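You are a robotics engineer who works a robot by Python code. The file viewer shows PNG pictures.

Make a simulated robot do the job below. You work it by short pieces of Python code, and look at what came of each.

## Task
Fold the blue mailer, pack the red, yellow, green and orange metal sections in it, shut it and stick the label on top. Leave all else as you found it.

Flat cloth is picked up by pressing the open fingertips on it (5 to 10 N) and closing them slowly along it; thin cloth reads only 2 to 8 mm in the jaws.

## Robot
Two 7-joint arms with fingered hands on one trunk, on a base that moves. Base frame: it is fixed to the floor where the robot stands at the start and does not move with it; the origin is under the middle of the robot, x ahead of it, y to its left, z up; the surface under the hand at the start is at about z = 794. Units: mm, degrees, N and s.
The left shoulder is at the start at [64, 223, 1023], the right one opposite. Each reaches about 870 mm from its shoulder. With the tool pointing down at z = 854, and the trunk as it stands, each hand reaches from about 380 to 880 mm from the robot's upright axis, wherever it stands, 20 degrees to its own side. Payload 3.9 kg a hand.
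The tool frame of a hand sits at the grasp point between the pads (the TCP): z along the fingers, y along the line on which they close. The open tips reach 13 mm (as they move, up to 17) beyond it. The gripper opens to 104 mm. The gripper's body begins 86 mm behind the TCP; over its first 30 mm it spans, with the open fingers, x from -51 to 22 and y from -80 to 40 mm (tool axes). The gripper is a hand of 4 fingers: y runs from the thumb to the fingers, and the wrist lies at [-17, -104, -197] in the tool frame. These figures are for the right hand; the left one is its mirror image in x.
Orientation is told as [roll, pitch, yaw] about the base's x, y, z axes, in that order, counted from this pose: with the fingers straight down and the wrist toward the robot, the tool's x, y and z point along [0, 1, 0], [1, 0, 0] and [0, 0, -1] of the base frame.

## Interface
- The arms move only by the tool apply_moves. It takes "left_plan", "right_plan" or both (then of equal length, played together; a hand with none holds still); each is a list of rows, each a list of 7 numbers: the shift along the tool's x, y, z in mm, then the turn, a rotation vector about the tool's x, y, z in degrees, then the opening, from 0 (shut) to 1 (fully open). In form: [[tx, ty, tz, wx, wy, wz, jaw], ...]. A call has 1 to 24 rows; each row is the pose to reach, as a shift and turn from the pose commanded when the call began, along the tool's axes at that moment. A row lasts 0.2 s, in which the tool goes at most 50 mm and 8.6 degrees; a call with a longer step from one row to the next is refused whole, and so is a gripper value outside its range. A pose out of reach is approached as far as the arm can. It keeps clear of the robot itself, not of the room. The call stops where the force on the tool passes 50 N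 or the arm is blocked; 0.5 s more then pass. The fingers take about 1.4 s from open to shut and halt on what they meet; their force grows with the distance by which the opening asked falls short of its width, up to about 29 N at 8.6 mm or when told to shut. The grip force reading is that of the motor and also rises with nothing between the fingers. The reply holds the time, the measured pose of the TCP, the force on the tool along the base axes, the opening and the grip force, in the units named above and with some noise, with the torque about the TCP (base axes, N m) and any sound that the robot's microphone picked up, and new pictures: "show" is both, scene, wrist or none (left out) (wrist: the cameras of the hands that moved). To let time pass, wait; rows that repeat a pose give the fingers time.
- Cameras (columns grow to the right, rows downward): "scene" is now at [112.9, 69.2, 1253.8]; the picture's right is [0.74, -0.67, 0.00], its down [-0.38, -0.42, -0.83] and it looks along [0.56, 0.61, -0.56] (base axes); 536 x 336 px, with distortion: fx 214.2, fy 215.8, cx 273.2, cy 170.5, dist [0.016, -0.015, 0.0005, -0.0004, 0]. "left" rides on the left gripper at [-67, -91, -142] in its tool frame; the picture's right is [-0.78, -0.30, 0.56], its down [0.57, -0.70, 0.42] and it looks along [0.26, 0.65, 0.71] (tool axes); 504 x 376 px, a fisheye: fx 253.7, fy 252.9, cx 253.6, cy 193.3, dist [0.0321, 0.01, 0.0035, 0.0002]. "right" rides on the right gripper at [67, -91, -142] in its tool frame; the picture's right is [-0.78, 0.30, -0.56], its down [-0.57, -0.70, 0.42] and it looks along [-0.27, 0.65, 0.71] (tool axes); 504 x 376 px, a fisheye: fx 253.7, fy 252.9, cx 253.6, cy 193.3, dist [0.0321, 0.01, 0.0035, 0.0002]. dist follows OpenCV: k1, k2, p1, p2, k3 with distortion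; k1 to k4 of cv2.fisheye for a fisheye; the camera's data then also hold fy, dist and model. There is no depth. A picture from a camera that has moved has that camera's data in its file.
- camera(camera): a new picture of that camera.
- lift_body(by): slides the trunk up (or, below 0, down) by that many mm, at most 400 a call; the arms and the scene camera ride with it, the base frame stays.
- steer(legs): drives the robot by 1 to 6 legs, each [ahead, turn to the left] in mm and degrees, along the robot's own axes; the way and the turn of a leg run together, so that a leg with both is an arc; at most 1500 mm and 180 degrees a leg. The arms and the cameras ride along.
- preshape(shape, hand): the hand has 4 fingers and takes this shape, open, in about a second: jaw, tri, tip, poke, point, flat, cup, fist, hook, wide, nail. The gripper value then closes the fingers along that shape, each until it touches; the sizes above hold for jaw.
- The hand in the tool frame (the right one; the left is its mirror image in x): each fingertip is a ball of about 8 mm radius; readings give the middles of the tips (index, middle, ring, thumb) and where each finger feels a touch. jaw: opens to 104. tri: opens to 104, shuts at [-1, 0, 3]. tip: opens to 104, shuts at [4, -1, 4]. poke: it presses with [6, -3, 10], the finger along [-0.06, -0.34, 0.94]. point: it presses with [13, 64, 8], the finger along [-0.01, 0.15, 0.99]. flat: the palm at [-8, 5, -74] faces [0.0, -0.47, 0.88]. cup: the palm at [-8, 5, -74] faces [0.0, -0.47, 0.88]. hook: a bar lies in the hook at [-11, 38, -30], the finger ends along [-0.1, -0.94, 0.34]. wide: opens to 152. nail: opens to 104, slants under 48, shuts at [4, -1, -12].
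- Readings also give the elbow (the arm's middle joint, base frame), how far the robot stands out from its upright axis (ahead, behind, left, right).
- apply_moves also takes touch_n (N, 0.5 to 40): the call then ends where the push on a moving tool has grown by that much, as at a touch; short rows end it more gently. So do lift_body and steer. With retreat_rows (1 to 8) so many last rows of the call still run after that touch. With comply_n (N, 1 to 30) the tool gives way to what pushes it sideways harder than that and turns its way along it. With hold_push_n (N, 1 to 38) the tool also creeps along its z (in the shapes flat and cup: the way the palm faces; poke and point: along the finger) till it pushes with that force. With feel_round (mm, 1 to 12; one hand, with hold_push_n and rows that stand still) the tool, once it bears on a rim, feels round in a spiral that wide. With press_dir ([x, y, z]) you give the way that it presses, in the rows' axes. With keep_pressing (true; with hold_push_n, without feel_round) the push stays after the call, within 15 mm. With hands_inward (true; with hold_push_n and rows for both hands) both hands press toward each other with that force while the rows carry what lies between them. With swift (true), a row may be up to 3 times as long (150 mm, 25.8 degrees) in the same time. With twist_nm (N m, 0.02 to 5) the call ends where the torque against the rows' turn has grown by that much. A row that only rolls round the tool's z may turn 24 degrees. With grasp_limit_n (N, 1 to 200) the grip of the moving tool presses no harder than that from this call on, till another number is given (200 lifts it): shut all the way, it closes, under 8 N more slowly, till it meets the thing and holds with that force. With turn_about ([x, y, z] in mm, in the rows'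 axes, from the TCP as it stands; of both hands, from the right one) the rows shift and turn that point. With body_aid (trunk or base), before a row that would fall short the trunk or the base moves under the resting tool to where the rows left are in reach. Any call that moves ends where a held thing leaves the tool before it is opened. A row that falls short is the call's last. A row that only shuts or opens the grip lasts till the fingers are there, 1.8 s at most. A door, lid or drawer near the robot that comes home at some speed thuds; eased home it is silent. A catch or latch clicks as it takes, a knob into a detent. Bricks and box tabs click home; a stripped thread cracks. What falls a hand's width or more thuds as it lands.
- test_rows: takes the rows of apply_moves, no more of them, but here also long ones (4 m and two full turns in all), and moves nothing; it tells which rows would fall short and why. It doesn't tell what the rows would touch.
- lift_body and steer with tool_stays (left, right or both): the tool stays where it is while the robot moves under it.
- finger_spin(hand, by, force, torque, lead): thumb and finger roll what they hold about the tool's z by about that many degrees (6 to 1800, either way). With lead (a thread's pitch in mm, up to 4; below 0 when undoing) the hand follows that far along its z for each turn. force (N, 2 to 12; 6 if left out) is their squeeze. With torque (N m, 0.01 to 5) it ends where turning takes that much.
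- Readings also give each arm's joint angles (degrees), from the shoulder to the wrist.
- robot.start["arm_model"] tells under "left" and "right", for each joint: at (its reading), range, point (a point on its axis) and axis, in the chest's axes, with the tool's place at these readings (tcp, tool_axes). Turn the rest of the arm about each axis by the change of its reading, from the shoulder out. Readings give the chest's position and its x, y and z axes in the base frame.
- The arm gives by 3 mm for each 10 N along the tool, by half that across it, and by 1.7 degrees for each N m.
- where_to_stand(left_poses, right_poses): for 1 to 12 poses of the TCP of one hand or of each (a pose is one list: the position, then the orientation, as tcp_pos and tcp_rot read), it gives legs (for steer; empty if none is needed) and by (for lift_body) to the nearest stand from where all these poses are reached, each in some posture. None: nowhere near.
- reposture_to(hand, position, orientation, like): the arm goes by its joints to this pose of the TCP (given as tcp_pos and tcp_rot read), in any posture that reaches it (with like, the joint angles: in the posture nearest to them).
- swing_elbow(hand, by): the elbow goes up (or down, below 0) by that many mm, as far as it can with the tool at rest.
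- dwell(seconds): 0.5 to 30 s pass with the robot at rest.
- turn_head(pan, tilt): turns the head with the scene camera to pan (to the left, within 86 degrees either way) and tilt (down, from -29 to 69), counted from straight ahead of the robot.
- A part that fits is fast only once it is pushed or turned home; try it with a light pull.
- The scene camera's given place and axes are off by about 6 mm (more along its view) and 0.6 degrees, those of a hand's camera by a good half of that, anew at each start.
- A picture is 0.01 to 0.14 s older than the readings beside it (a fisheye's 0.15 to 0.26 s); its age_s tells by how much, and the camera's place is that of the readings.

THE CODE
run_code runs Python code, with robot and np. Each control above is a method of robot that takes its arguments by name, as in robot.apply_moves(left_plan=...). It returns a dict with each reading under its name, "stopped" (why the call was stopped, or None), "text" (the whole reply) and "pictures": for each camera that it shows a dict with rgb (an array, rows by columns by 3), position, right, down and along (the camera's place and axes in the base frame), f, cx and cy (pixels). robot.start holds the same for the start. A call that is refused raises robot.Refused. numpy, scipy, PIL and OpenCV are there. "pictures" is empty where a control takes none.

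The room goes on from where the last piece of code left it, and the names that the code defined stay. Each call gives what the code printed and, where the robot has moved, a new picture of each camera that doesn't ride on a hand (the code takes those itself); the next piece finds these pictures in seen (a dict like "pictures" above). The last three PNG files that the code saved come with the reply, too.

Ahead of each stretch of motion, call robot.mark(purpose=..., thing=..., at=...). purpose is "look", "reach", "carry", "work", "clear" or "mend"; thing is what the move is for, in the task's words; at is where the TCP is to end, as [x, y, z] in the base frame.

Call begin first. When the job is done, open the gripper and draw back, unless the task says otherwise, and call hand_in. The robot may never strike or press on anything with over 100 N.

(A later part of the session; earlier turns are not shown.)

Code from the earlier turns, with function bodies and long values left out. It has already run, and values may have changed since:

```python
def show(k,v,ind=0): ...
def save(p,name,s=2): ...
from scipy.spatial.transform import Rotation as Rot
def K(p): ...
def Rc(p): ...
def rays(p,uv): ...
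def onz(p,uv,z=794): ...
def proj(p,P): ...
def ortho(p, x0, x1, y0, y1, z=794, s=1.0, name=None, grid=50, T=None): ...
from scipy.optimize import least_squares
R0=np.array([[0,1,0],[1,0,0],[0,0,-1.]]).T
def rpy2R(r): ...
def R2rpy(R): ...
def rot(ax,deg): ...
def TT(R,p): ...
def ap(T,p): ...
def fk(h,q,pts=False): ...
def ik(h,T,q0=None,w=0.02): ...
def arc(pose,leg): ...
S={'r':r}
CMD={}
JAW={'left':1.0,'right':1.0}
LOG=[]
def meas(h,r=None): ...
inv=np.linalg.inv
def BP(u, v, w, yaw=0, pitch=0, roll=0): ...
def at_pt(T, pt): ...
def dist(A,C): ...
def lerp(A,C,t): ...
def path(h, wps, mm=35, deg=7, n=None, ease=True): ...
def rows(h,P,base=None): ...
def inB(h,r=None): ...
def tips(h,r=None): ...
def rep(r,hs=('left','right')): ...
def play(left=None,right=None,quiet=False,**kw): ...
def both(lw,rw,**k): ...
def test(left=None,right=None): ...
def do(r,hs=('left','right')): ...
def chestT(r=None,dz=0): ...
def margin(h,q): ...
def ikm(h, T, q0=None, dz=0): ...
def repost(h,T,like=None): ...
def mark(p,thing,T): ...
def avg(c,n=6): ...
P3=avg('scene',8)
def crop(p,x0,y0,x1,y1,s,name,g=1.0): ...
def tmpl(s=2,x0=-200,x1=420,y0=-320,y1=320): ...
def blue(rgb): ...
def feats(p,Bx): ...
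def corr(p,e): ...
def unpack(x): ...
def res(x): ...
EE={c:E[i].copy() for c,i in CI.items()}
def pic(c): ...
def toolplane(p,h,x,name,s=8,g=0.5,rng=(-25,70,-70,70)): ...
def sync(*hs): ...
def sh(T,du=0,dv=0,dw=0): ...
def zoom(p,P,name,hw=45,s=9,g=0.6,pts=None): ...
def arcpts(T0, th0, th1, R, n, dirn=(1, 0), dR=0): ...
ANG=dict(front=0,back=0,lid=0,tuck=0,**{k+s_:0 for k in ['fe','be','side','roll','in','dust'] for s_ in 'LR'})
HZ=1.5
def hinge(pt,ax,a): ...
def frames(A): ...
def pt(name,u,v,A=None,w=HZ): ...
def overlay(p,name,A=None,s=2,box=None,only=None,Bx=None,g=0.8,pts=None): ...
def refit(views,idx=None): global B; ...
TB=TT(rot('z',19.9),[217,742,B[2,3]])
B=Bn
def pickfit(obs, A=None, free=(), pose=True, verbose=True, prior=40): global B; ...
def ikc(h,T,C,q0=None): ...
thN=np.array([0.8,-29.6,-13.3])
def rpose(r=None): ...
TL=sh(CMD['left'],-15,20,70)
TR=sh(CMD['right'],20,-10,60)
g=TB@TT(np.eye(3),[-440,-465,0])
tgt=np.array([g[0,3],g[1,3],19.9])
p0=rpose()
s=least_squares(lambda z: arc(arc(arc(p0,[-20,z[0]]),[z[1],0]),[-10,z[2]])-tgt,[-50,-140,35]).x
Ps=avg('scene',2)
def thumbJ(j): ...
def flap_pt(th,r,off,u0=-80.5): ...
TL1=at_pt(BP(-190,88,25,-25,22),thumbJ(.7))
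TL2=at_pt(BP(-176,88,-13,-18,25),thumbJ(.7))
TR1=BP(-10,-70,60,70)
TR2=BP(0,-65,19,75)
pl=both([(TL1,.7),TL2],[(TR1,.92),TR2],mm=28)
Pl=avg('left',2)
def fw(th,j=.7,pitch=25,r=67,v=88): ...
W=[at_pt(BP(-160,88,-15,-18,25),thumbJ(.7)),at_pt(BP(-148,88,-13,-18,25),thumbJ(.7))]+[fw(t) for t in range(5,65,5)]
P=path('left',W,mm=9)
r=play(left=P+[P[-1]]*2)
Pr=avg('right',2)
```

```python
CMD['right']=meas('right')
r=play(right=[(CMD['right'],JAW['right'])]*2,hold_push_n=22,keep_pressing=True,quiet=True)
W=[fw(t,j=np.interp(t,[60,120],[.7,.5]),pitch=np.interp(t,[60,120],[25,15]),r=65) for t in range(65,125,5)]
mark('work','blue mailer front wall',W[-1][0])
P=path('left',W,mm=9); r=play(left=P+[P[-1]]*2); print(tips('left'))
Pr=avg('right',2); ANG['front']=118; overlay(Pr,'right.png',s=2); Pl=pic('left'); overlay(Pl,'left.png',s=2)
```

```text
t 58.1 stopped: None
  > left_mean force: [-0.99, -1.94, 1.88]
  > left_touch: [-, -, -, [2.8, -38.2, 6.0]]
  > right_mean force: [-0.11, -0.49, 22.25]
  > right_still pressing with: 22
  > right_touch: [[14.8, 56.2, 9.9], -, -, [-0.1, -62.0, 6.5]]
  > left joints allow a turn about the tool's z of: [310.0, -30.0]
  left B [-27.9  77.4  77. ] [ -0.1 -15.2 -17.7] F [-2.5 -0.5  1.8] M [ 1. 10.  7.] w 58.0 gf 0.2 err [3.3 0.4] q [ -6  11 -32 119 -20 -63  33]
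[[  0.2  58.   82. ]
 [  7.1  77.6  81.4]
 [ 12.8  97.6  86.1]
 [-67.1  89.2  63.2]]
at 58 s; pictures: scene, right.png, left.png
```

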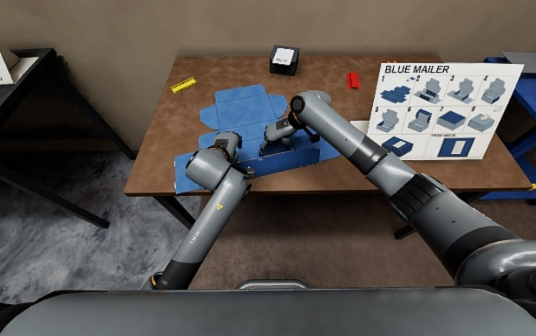

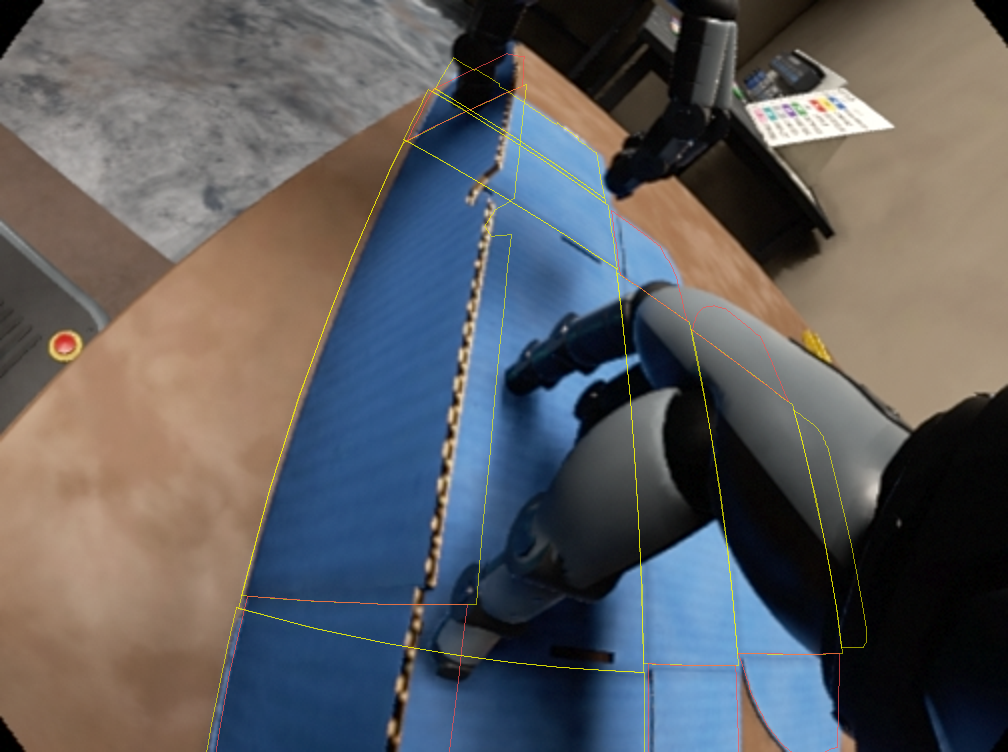

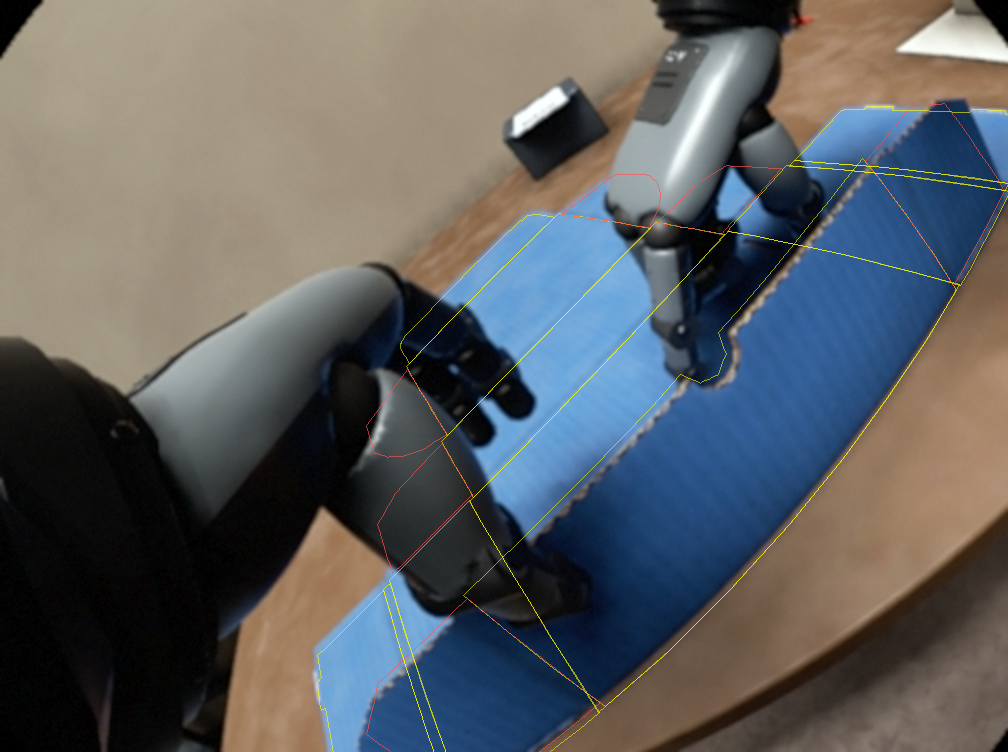

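```python
sync('left')
W=[fw(t,j=.5,pitch=15,r=63) for t in range(105,55,-10)]
mark('work','blue mailer front wall',W[-1][0])
P=path('left',W,mm=14); r=play(left=P+[P[-1]]*2); print(tips('left'))
Pr=avg('right',2); ANG['front']=85; overlay(Pr,'right.png',s=2); Pl=pic('left'); overlay(Pl,'left.png',s=2)
```

```text
t 60.7 stopped: None
  > left_mean force: [-0.23, -0.05, -0.07]
  > left_touch: [-, -, -, [1.2, -28.3, -1.6]]
  > right_mean force: [-0.19, 0.97, 21.98]
  > right_still pressing with: 22
  > right_touch: [[15.1, 55.9, 11.9], -, -, [-0.9, -61.3, 5.8]]
  > left joints allow a turn about the tool's z of: [320.0, -30.0]
  left B [-83.3  79.   62.4] [  0.  -15.3 -18. ] F [-0.7  1.1 -0.4] M [ 2.  5. -1.] w 51.6 gf 0.0 err [4.4 0.3] q [-16  13 -38 124 -28 -60  37]
[[ -55.2   59.5   67.5]
 [ -48.3   79.1   66.9]
 [ -42.5   99.    71.6]
 [-114.9   89.8   50.2]]
at 61 s; pictures: scene, right.png, left.png
```

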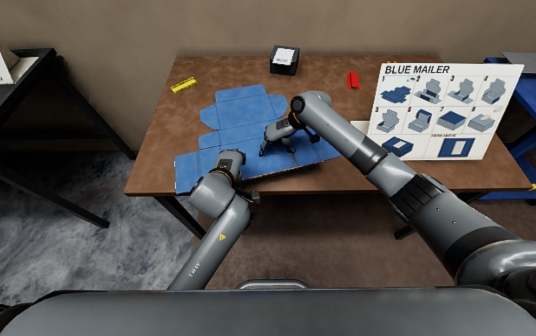

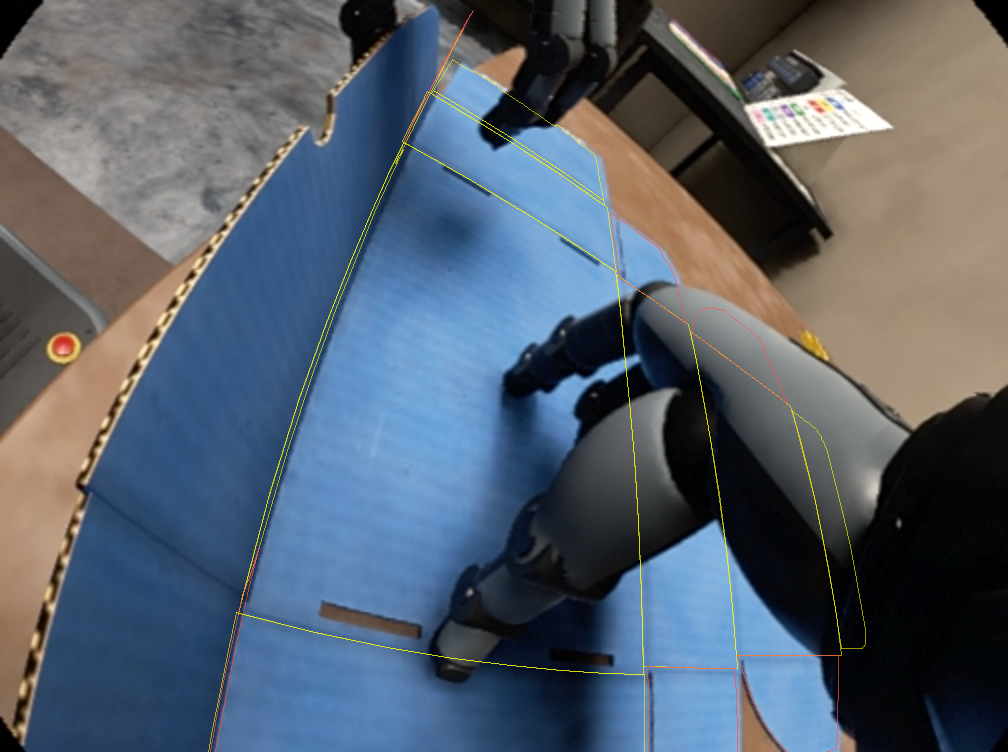

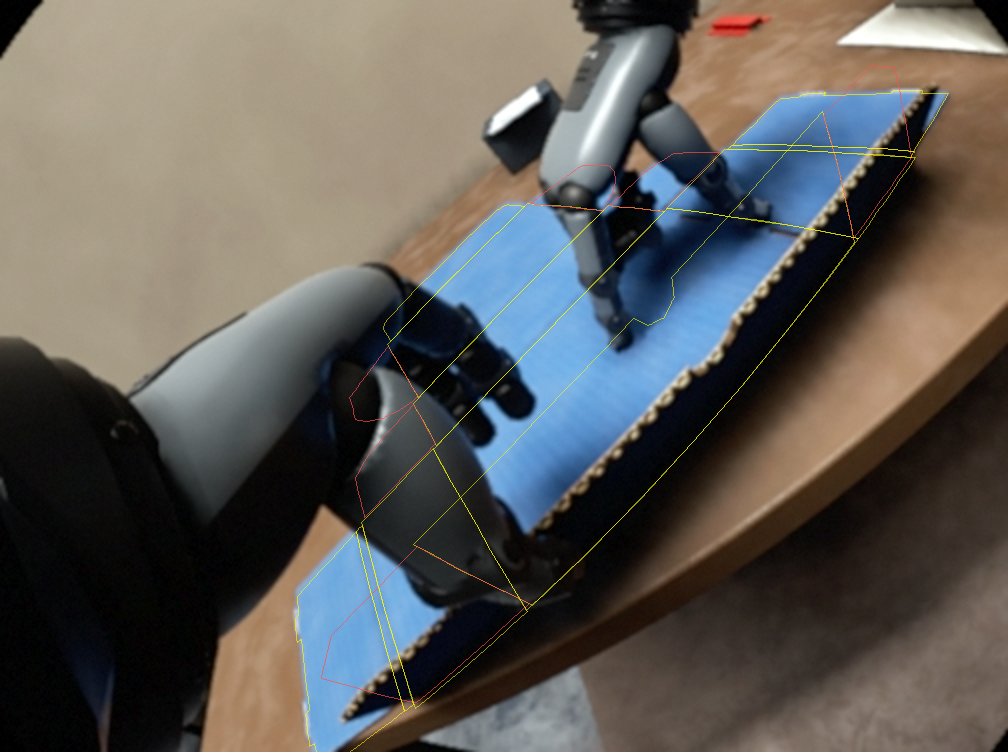

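```python
ANG['front']=60
pickfit([(Pr,2,(82,487),'front',-157,-120),(Pr,2,(306,127),'front',-157,-10.5),(Pr,2,(331,92),'front',-157,10.5),(Pl,2,(692,372),'front',-157,10.5)],free=['front'],pose=False)
r=robot.camera(camera='scene'); print(r['clock'],r['left_ft_force'],r.get('left_touch'))
```

```text
pickfit [0. 0. 0.] {'front': np.float64(62.7)} [ 0.9  2.2 -1.8 -1.2 -2.1  1.7  2.9 -6.7]
Traceback (most recent call last):
  File "code29", line 4, in <module>
    r=robot.camera(camera='scene'); print(r['clock'],r['left_ft_force'],r.get('left_touch'))
                                          ~^^^^^^^^^
KeyError: 'clock'
at 61 s; pictures: none, as the robot has not moved
```

```python
CMD['right']=sh(meas('right'),0,0,-7)
TR=BP(42,-58,19,80)
mark('reach','blue mailer base',TR)
play(right=path('right',[sh(meas('right'),5,0,12),sh(TR,-5,0,6),TR],mm=16))
r=play(right=[(CMD['right'],JAW['right'])]*5,hold_push_n=22,keep_pressing=True); print(tips('right'))
sync('left')
W=[fw(t,j=.5,pitch=15,r=63) for t in range(70,150,6)]
mark('work','blue mailer front wall',W[-1][0])
P=path('left',W,mm=11); r=play(left=P+[P[-1]]*2); print(tips('left'))
Pr=avg('right',2); ANG['front']=140; overlay(Pr,'right.png',s=2); Pl=pic('left'); overlay(Pl,'left.png',s=2)
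```

```text
t 62.1 stopped: None
  > right_touch: [[13.3, 50.5, 13.6], -, -, -]
  > right joints allow a turn about the tool's z of: [110.0, -10.0]
  right B [ 37.7 -62.5  18.7] [ 0.7  1.3 80.6] F [-4.  -3.  14.7] M [70. 15. 27.] w 90.9 gf 0.1 err [6.2 1.6] q [ 52  16 -41  56  77 -73 -65]
t 63.6 stopped: None
  > left_mean force: [-0.14, -0.11, 0.0]
  > right_mean force: [0.68, -7.26, 19.49]
  > right_still pressing with: 22
  > right_touch: [[14.9, 55.0, 10.7], -, -, -]
  > right joints allow a turn about the tool's z of: [110.0, -10.0]
  right B [ 40.  -62.5  16.4] [ 0.5  0.6 80.6] F [-1.6 -6.9 20.1] M [109.  17.  17.] w 90.3 gf 0.0 err [0. 0.] q [ 52  15 -40  55  78 -73 -66]
[[  37.3  -12.3   11. ]
 [  50.8  -66.1   60.9]
 [  68.9  -73.6   70.7]
 [  31.1 -119.    15.1]]
t 66.5 stopped: None
  > left_mean force: [-5.63, -3.75, 7.36]
  > left_touch: [-, -, -, [6.6, -40.4, 10.9]]
  > right_mean force: [3.78, -4.14, 21.0]
  > right_still pressing with: 22
  > right_touch: [[15.2, 54.5, 11.1], -, -, -]
  > left joints allow a turn about the tool's z of: [300.0, -30.0]
  left B [-2.7 77.1 60.6] [  0.  -14.5 -17.9] F [-7.2  0.5  6.4] M [15. 41. 12.] w 52.5 gf 0.1 err [5.6 0.5] q [ -3  11 -30 113 -17 -60  33]
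[[ 25.4  57.6  65.2]
 [ 32.4  77.3  64.7]
 [ 38.1  97.2  69.4]
 [-35.8  87.8  48.2]]
at 66 s; pictures: scene, right.png, left.png
```

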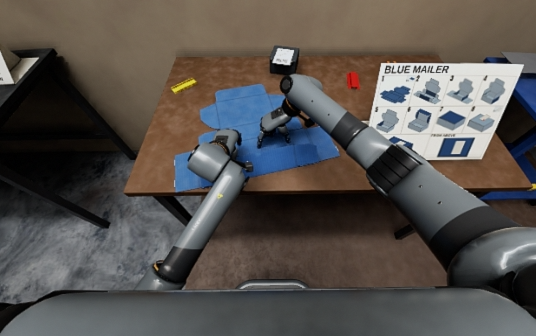

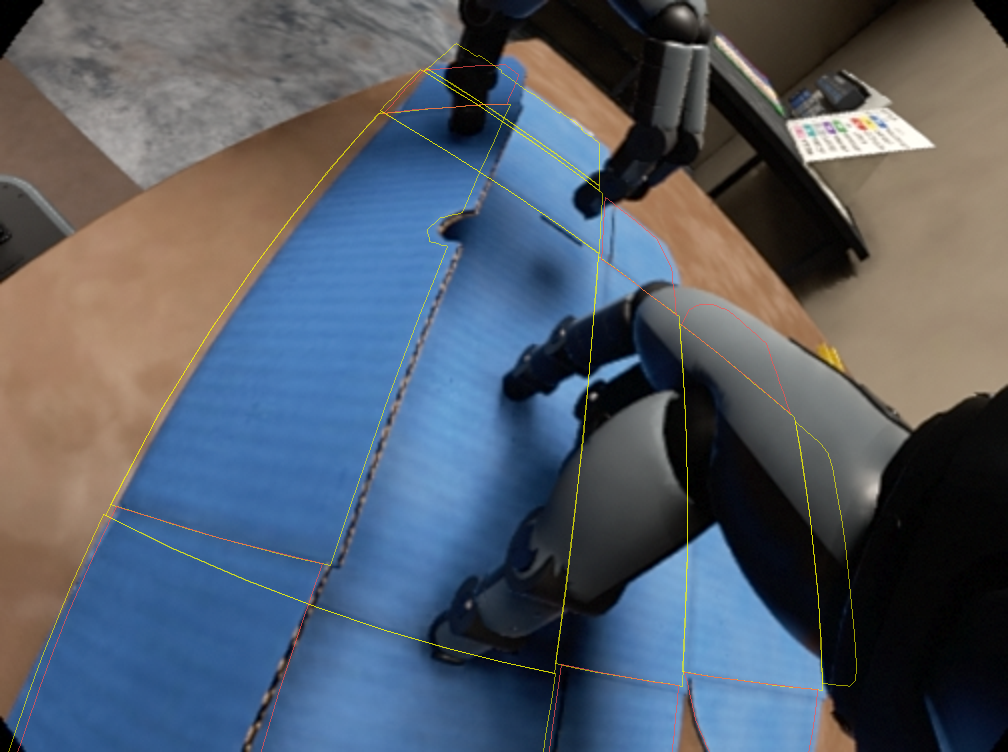

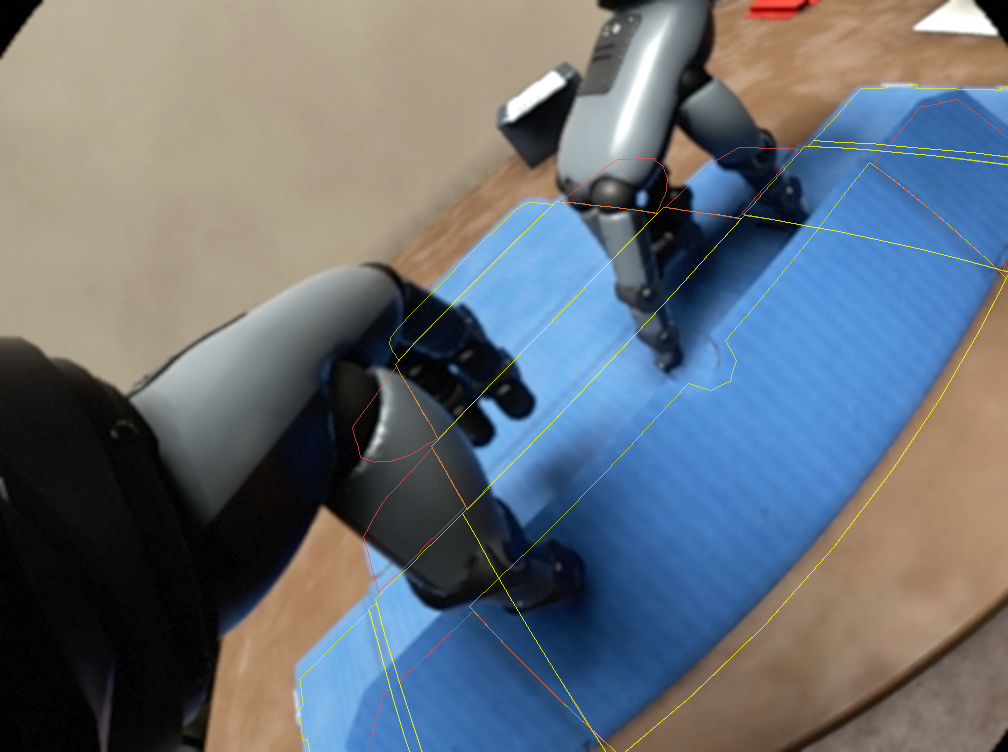

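```python
B0=B.copy()
pickfit([(Pr,2,(340,567),'front',-157,-120),(Pr,2,(461,243),'front',-157,-10.5),(Pr,2,(477,213),'front',-157,10.5),(Pr,2,(561,668),'back',80.5,-120),(Pr,2,(690,680),'back',157.5,-120),(Pr,2,(120,508),'front',-80.5,-120),(Pl,2,(862,86),'inR',75,-282)],free=['front'])
Pr140,Pl140=Pr,Pl
sync('left')
W=[fw(t,j=np.interp(t,[70,135],[.5,.5]),pitch=np.interp(t,[70,135],[5,15]),r=np.interp(t,[70,110,135],[58,63,63]),v=88) for t in range(130,65,-10)]
mark('work','blue mailer front wall',W[-1][0])
P=path('left',W,mm=14); r=play(left=P+[P[-1]]*2); print(tips('left'))
Pr=avg('right',2); ANG['front']=85; overlay(Pr,'right.png',s=2); Pl=pic('left'); overlay(Pl,'left.png',s=2)
```

```text
pickfit [ 4.9  0.2 -0.5] {'front': np.float64(137.7)} [ 0.7 -0.8 -1.5  1.3 -2.5 -0.5  0.9 -1.  -1.8  4.3  1.7 -0.5 -2.1  1.1]
t 68.7 stopped: None
  > left_mean force: [0.05, 0.0, 0.09]
  > right_mean force: [0.87, -1.93, 23.16]
  > right_still pressing with: 22
  > right_touch: [[14.5, 52.8, 11.3], -, -, -]
  > left joints allow a turn about the tool's z of: [260.0, -40.0]
  left B [-75.6  77.1  54.2] [  0.1  -5.4 -18.3] F [-0.1 -0.7 -0.2] M [1. 1. 0.] w 50.9 gf 0.0 err [4.7 0.5] q [ -7  13 -35 121 -15 -72  33]
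[[ -47.3   57.3   53.6]
 [ -40.3   76.9   52.9]
 [ -33.7   96.5   57.7]
 [-108.9   87.9   49. ]]
at 69 s; pictures: scene, right.png, left.png
```

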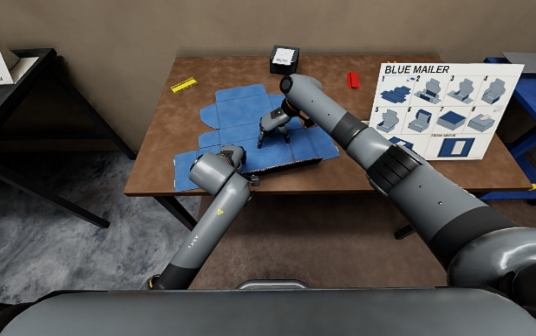

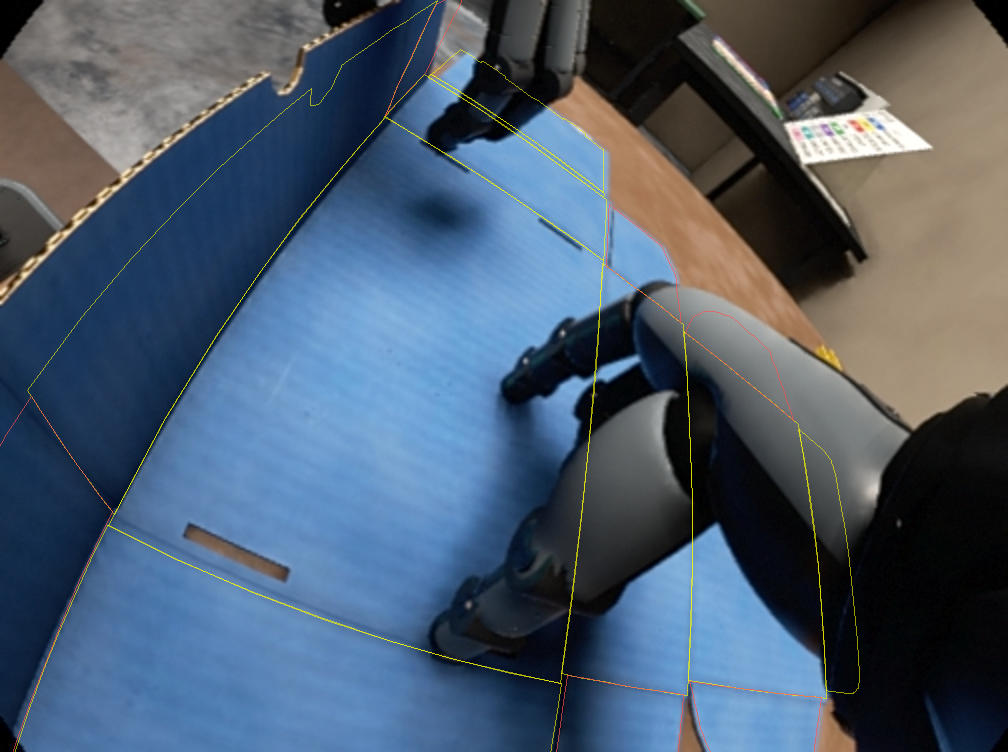

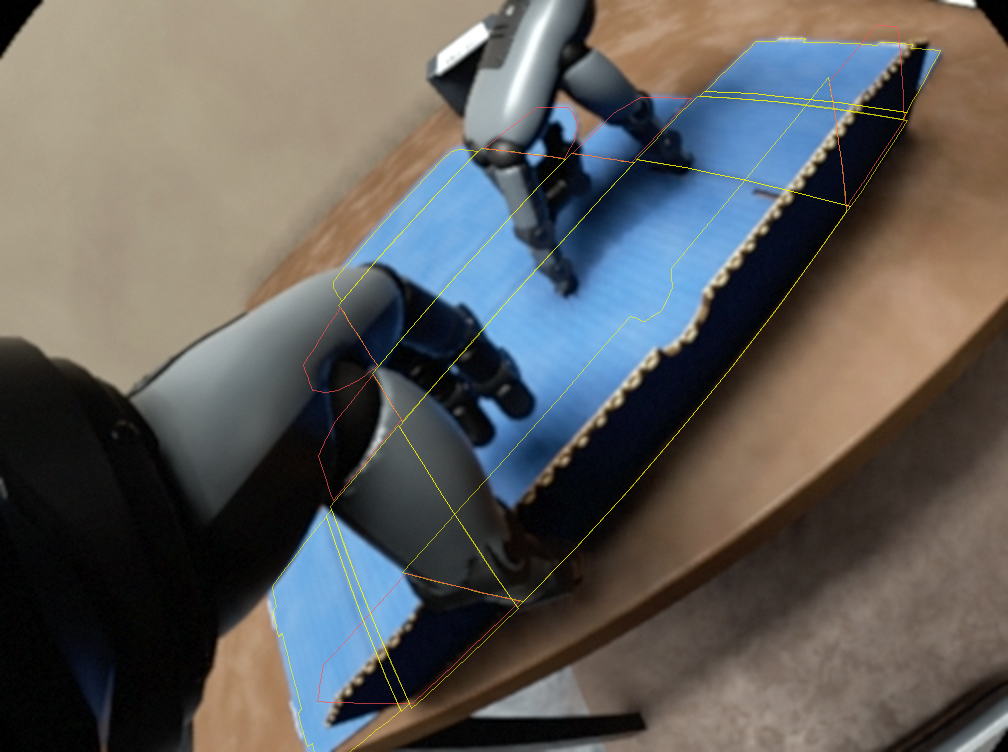

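```python
ANG['front']=72
ob=[(Pr,2,(267,75),'front',-157,-10.5),(Pr,2,(301,49),'front',-157,10.5),(Pr,2,(567,677),'back',80.5,-120),(Pr,2,(691,684),'back',157.5,-120),(Pr,2,(116,513),'front',-80.5,-120),(Pl,2,(755,42),'inR',75,-282),(Pl,2,(657,352),'front',-157,10.5),(Pl,2,(706,295),'front',-157,-10.5),(Pl,2,(940,50),'inR',-75,-282)]
for HZ in [1.5,3.0]:
    pickfit(ob,free=['front'])
HZ=1.5
def tri(obs):
    A=np.zeros((3,3)); b=np.zeros(3)
    for p,s_,px in obs:
        d=rays(p,np.array(px)/s_-.5+.5/s_)[0]; M=np.eye(3)-np.outer(d,d); A+=M; b+=M@np.array(p['position'])
    return ap(inv(B),np.linalg.solve(A,b))
print(tri([(Pr,2,(267,75)),(Pl,2,(706,295))]),tri([(Pr,2,(301,49)),(Pl,2,(657,352))]))
```

```text
pickfit [ 1.9  1.9 -0.3] {'front': np.float64(71.9)} [ 0.7 -1.5  0.4  0.8 -1.3 -3.4 -1.3  4.3  2.5 -1.9 -0.7  0.1  3.  -2.8 -0.1  0.  -0.9  0.9]
pickfit [ 0.6 -0.2 -0.2] {'front': np.float64(70.9)} [ 0.5 -3.6  0.4 -1.1  0.1 -2.9  0.1  4.9  2.6 -2.4 -0.7 -0.8  2.8 -3.2 -0.  -0.6 -0.8 -0.1]
[-104.5  -11.1   73.5] [-105.3   12.4   74. ]
at 69 s; pictures: none, as the robot has not moved
```

```python
import re,ast
def tiptest(h,row):
    t=robot.test_rows(**{h+'_plan':[row]})['text']
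    l=[x for x in t.split('\n') if 'fingertips at the last pose' in x][0]
    return np.array(ast.literal_eval(l.split(':',1)[1].strip()))
def synccmd(*hs):
    for h in hs:
        j=JAW[h]; a=tiptest(h,[0,0,0,0,0,0,j]); x=(tiptest(h,[1500,0,0,0,0,0,j])-a).mean(0); z=(tiptest(h,[0,0,-1500,0,0,0,j])-a).mean(0)
        z=-z/np.linalg.norm(z); x=x-z*(x@z); x/=np.linalg.norm(x); R=np.c_[x,np.cross(z,x),z]
        b=tiptest(h,[0,0,0,0,0,180,j]); c=tiptest(h,[0,0,0,180,0,0,j])
        # tips are mirrored by the half turns: the means give the TCP without knowing the tips
        pxy=((a+b)/2).mean(0); pyz=((a+c)/2).mean(0); p=pxy+z*((pyz-pxy)@z)
        CMD[h]=TT(R,p)
old={h:CMD[h].copy() for h in CMD}
synccmd('left','right')
for h in CMD: print(h,(inv(B)@CMD[h])[:3,3],(inv(B)@old[h])[:3,3],inB(h),dist(CMD[h],meas(h)))
```

```text
left [-77.2  74.6  53. ] [-80.3  75.2  58.6] (array([-78.6,  74.8,  54.2]), array([  0.1,  -5.4, -17.9])) (np.float64(1.8549321630748326), np.float64(0.27363091261280786))
right [ 34.8 -64.8   2.1] [ 33.6 -63.8  16.4] (array([ 34.7, -63.6,  15.6]), array([ 0.5, -0.1, 81.1])) (np.float64(13.49550302455791), np.float64(2.3927881692324604))
at 69 s; pictures: scene
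```

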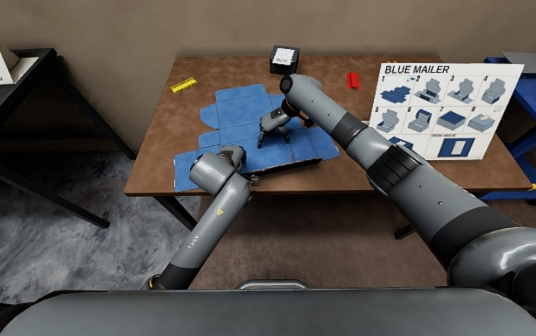

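```python
def play(left=None,right=None,quiet=False,**kw):
    PL={h:p for h,p in (('left',left),('right',right)) if p}
    n=max(len(p) for p in PL.values())
    for h in PL: PL[h]=PL[h]+[PL[h][-1]]*(n-len(PL[h]))
    k=int(np.ceil(n/24)); m=int(np.ceil(n/k))
    for i in range(0,n,m):
        a={h+'_plan':rows(h,p[i:i+m]) for h,p in PL.items()}
        r=robot.apply_moves(**a,**kw); S['r']=r; LOG.append(r['text'])
        for h,p in PL.items():
            T,j=p[i:i+m][-1]; JAW[h]=j; CMD[h]=T
        if r['stopped'] or any(k_ in kw for k_ in ('hold_push_n','comply_n','body_aid')) or 'short' in r['text']: synccmd(*PL)
        if r['stopped']: break
    if not quiet: rep(r,tuple(PL))
    return r
def hold(h,n=1): return [(CMD[h],JAW[h])]*n
TP=BP(-96,33,58,0,8)
mark('reach','blue mailer front wall',TP)
play(left=path('left',[(TP,0.3)],mm=16)+[(TP,0.0)])
Bn=TB@TT(np.eye(3),[45,-450,0])
rel=inv(B)@TP
def lifted(Bf,h,du): 
    return Bf@TT(rot('z',1e-9)@rot('y',2)@R0,[-96+du,33,58+h])
Wl=[lifted(lerp(B,Bn,t),h,du) for t,h,du in [(0.1,25,8),(0.5,80,20),(1,125,35)]]
Wr=[sh(CMD['right'],0,0,30),(BP(40,-130,120,70,10),0.7),(Bn@inv(B)@at_pt(BP(105,-235,110,75,22),thN),0.42)]
pl=both(Wl,Wr,mm=20); test(**pl); print(len(pl['left']))
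```

```text
t 71.5 stopped: None
  > left_touch: [[-7.7, -0.6, 4.6], [12.0, -1.7, 4.5], [30.7, -1.0, 3.3], [0.0, -3.7, 1.9]]
  > right_still pressing with: 22
  > right_touch: [[14.7, 54.9, 10.6], -, -, -]
  > left joints allow a turn about the tool's z of: [230.0, -40.0]
  left B [-95.1  31.6  56.9] [ 0.  -8.2 -0.1] F [0.1 0.9 0.1] M [14. -7. -6.] w 0.0 gf 28.6 err [2.  0.2] q [  0  11 -47 114 -32 -84  61]
test left 15 ['every row is in reach', 'left fingertips at the last pose, as now bent (base frame): [[350.0, 339.0, 971.0], [345.0, 356.0, 972.0], [337.0, 374.0, 973.0], [334.0, 341.0, 973.0]]']
test right 15 ['every row is in reach', 'right fingertips at the last pose, as now bent (base frame): [[574.0, 228.0, 916.0], [602.0, 163.0, 942.0], [621.0, 157.0, 949.0], [594.0, 129.0, 878.0]]']
15
at 71 s; pictures: scene
```

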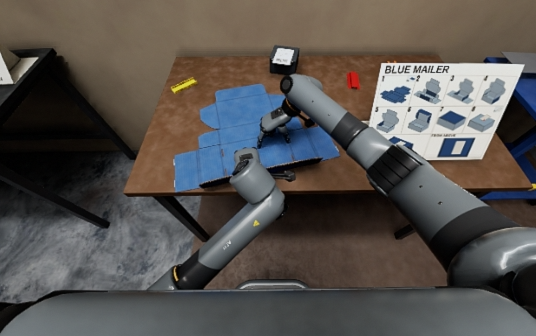

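```python
P3c=corr(P3,EE['scene'])
def triw(obs): return ap(B,tri(obs))
ST=np.array([triw([(P3c,3,a),(Ps,3,b)]) for a,b in [((798,458),(1148,189)),((1117,358),(1578,193)),((1146,590),(1448,479)),((866,728),(1088,482)),((790,606),(1052,364))]])
print(ap(inv(TB),ST)); print(ap(inv(TB),onz(Ps,np.array([[1088,482],[1448,479],[1052,364],[378,582],[1600,567],[528,169],[1318,165]])/3-.33,793)))
Pn=avg('scene',2)
def armpts(h,q=None,r=None):
    r=r or S['r']; q=r[h+'_joint angles'] if q is None else q
    T,P=fk(h,q,True); return ap(chestT(r),P),chestT(r)@T
overlay(Pn,'scene.png',s=3,pts=ap(inv(B),np.r_[armpts('left')[0][2:],armpts('right')[0][2:]]))
```

```text
[[  249.5  -786.4   264.3]
 [  229.  -1183.7   276.2]
 [   87.9 -1194.7    15.7]
 [   94.7  -783.6    10.9]
 [  296.9  -791.2    -8.8]]
[[  102.2  -789.      0.1]
 [   98.8 -1212.4     0.1]
 [  288.8  -786.1     0.1]
 [   -9.6    -9.      0.1]
 [  -18.2 -1325.4     0.1]
 [  744.8    -2.7     0.1]
 [  737.5 -1333.7     0.1]]
at 71 s; pictures: scene.png
```

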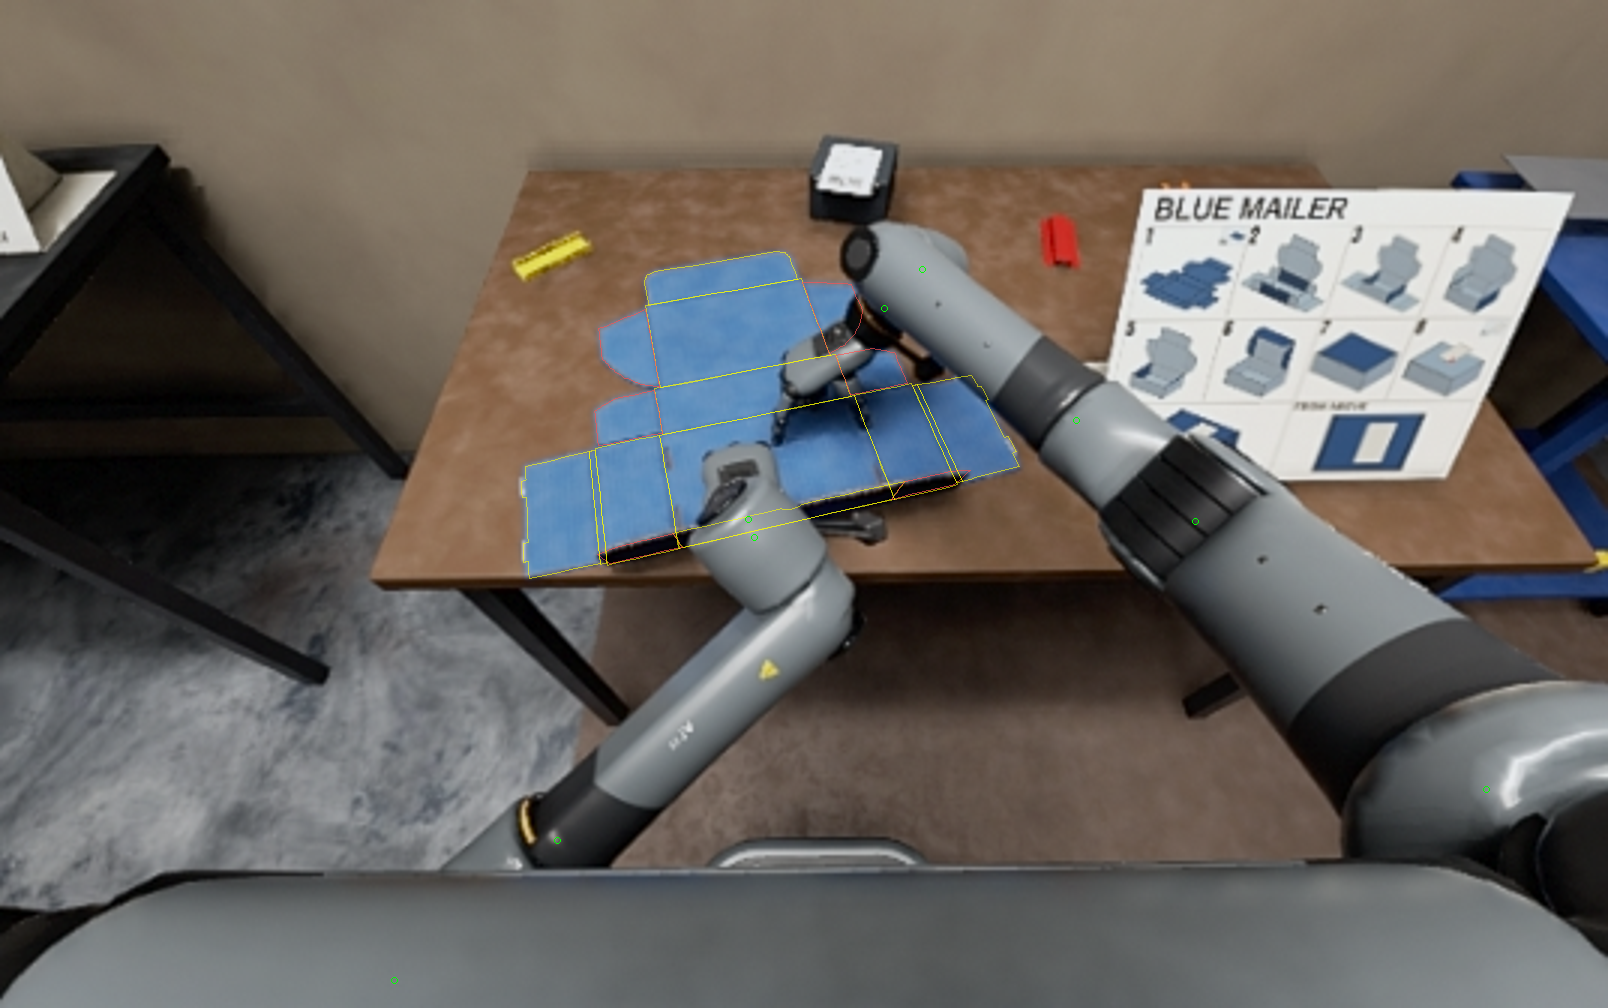

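```python
Bn=TB@TT(rot('z',-0.3),[38,-425,0])
Wl=[lifted(lerp(B,Bn,t),h,du) for t,h,du in [(0.1,25,8),(0.5,80,20),(1,125,35)]]
Wr=[sh(CMD['right'],0,0,32),(BP(30,-130,130,70,10),0.7),(Bn@inv(B)@at_pt(BP(112,-240,125,68,20),thN),0.42)]
pl=both(Wl,Wr,mm=18); pl['left']=hold('left',3)+pl['left']
mark('carry','blue mailer',Wl[-1])
r=play(**pl); B=Bn
Ps=avg('scene',2); Pr=avg('right',2); Pl=pic('left')
save(Ps,'scene.png',3); save(Pr,'right.png',2); save(Pl,'left.png',2)
```

```text
t 76.4 stopped: None
  > left_touch: [[-8.9, 1.5, 5.1], [10.3, -2.4, 2.8], [28.1, -3.8, 0.0], [-0.3, -3.1, 1.8]]
  > left joints allow a turn about the tool's z of: [270.0, -10.0]
  > right joints allow a turn about the tool's z of: [160.0, -140.0]
  left B [-140.6   68.3  182.7] [ -0.1   1.7 -14. ] F [ 0.4  0.1 -0.5] M [-1. -2.  1.] w 0.0 gf 29.0 err [1.9 0.3] q [   8   13  -41  139  -10 -110   41]
  right B [ -20.8 -214.1  122.8] [ -0.1 -19.9  53.6] F [ 0.3 -0.7  0.6] M [-4.  1.  8.] w 43.9 gf 0.0 err [0.7 0.4] q [ 23  39 -13  96  85 -68 -48]
at 76 s; pictures: scene, scene.png, right.png, left.png
```

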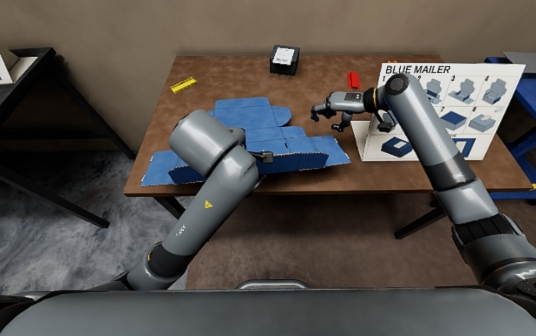

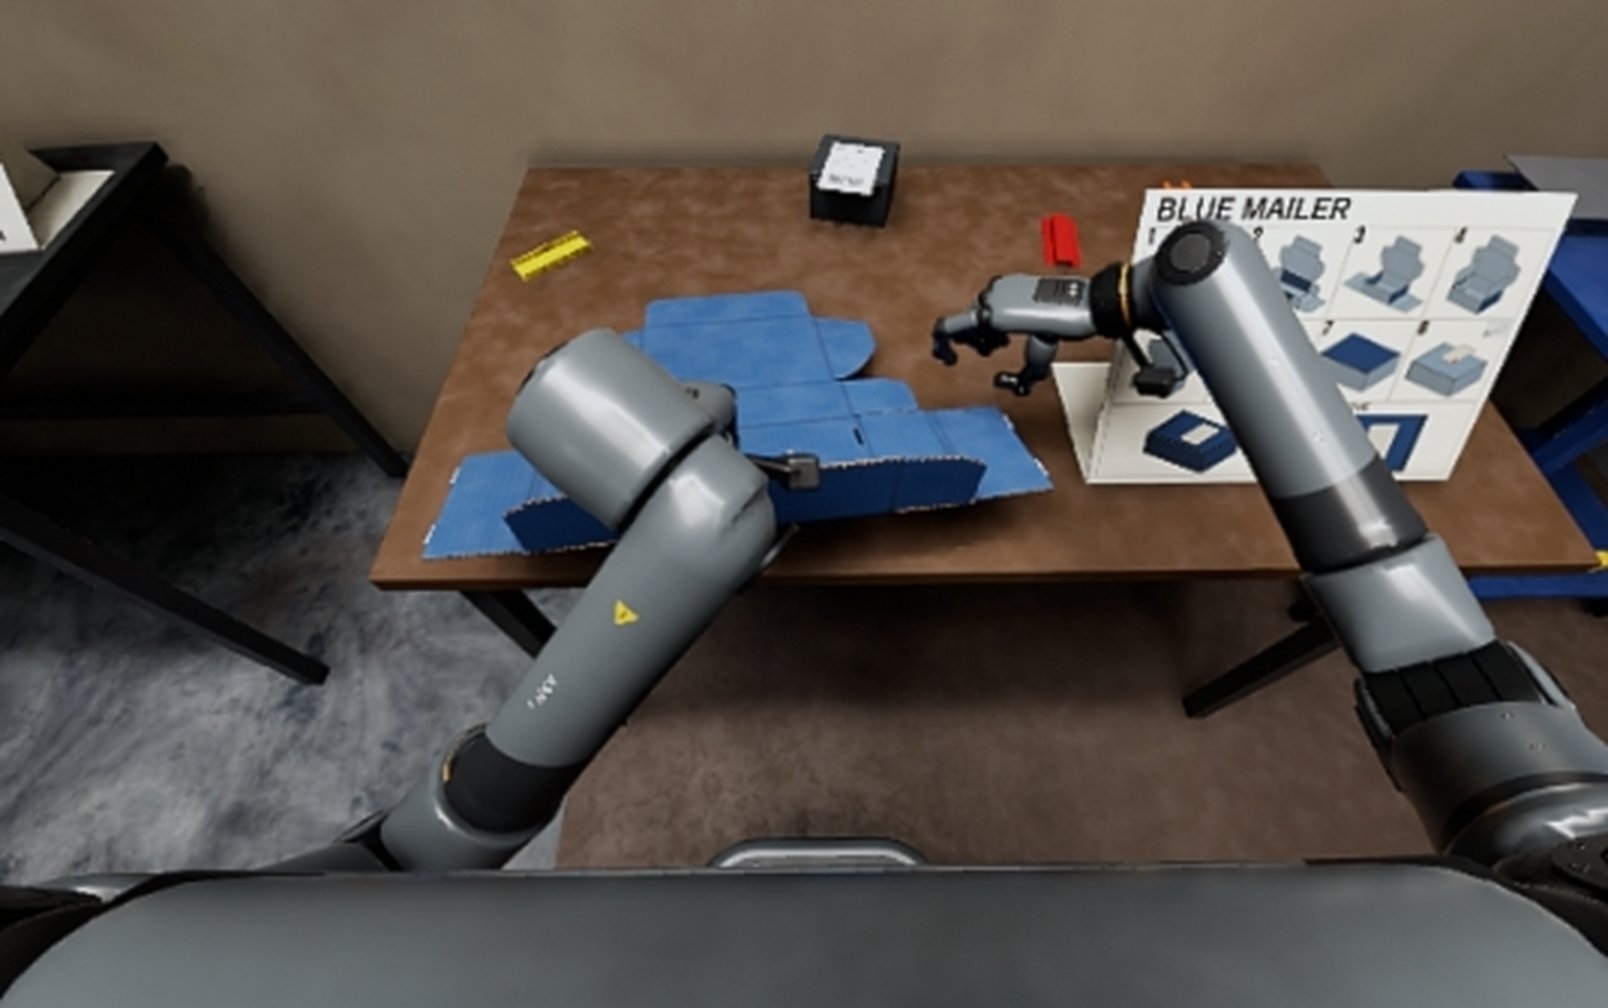

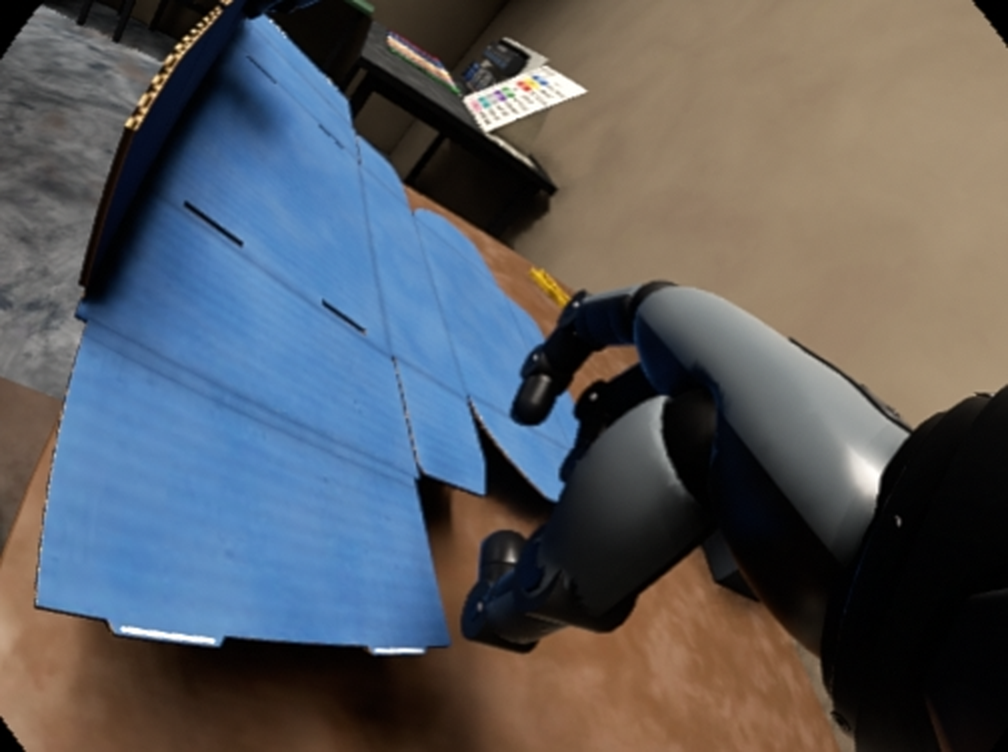

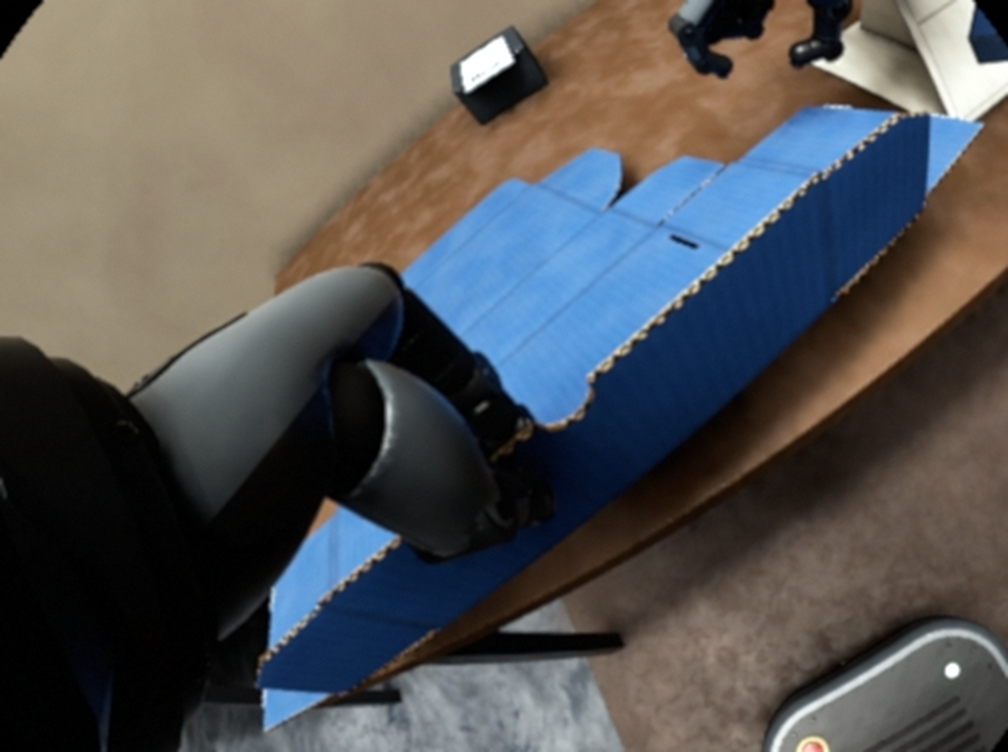

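```python
def fit6(obs,T0,free=(),A=None,verbose=True):
    A0=dict(A or ANG)
    def get(x):
        A_=dict(A0)
        for k,a in zip(free,x[6:]): A_[k]=A0[k]+a
        return T0@TT(Rot.from_rotvec(np.radians(x[3:6])).as_matrix(),x[:3]),A_
    def f(x):
        T,A_=get(x); Fm=frames(A_)
        return np.r_[np.concatenate([proj(p,ap(T@Fm[n],[u,v,HZ]))[0]-(np.array(px)/s_-.5+.5/s_) for p,s_,px,n,u,v in obs]),x/300]
    s=least_squares(f,np.zeros(6+len(free))); T,A_=get(s.x); M=inv(B)@T
    if verbose: print('fit6',M[:3,3],Rot.from_matrix(M[:3,:3]).as_euler('xyz',degrees=True),{k:round(A_[k],1) for k in free},np.round(s.fun[:-len(s.x)],1))
    return T,A_
ob=[(Ps,3,(1052,489),'inR',-75,-282),(Ps,3,(1003,407),'inR',75,-282),(Ps,3,(423,557),'inL',-75,282),(Ps,3,(462,455),'inL',75,282),(Ps,3,(907,383),'beR',140,-197),(Ps,3,(866,323),'dustR',286,-180),(Ps,3,(811,309),'tuck',316,-108),
 (Pr,2,(37,605),'inR',-75,-282),(Pr,2,(449,645),'inR',75,-282),(Pr,2,(485,494),'beR',140,-197),(Pr,2,(394,357),'back',82,-121),(Pr,2,(470,398),'back',157.5,-116),(Pl,2,(981,124),'inR',-75,-282),(Pl,2,(808,107),'inR',75,-282),(Pl,2,(724,165),'beR',83,-197),(Pl,2,(592,149),'dustR',286,-180),(Pl,2,(592,378),'front',-157,-10.5)]
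TL_,AL=fit6(ob,B@TT(rot('y',20),[20,0,90]),free=['back','lid','front','sideR','sideL'])
Fm=frames(AL)
for n,u,v in [('beR',83.5,-197),('beR',140,-197),('beR',83.5,-120),('beR',155,-120),('inR',75,-282),('rollR',78,-205),('tuck',385,0)]: print(n,u,v,ap(inv(B)@TL_@Fm[n],[u,v,1.5]))
overlay(Pr,'right.png',A=AL,Bx=TL_)
```

```text
fit6 [ 18.4  17.  100.3] [ 3.5 18.   9.4] {'back': np.float64(3.6), 'lid': np.float64(0.8), 'front': np.float64(69.6), 'sideR': np.float64(-0.2), 'sideL': np.float64(-1.3)} [ 0.1 -1.1 -3.1 -0.5  0.1 -0.4  1.6 -0.3 -0.3 -1.  -0.3 -0.6 -0.8  1.6 -0.6 -0.1 -0.1  0.3  0.1  1.2 -0.1 -0.3 -0.4 -0.7 -0.2  0.1 -2.4  0.4  1.2 -0.6 -0.3
 -0.7  0.1 -0.1]
beR 83.5 -197 [ 125.8 -164.6   64.8]
beR 140 -197 [ 179.8 -155.9   50.8]
beR 83.5 -120 [114.6 -88.6  69.2]
beR 155 -120 [183.  -77.5  51.6]
inR 75 -282 [ 129.8 -249.9   61.8]
rollR 78 -205 [ 121.6 -173.4   65.6]
tuck 385 0 [386.5  76.5   4.9]
at 76 s; pictures: right.png
```

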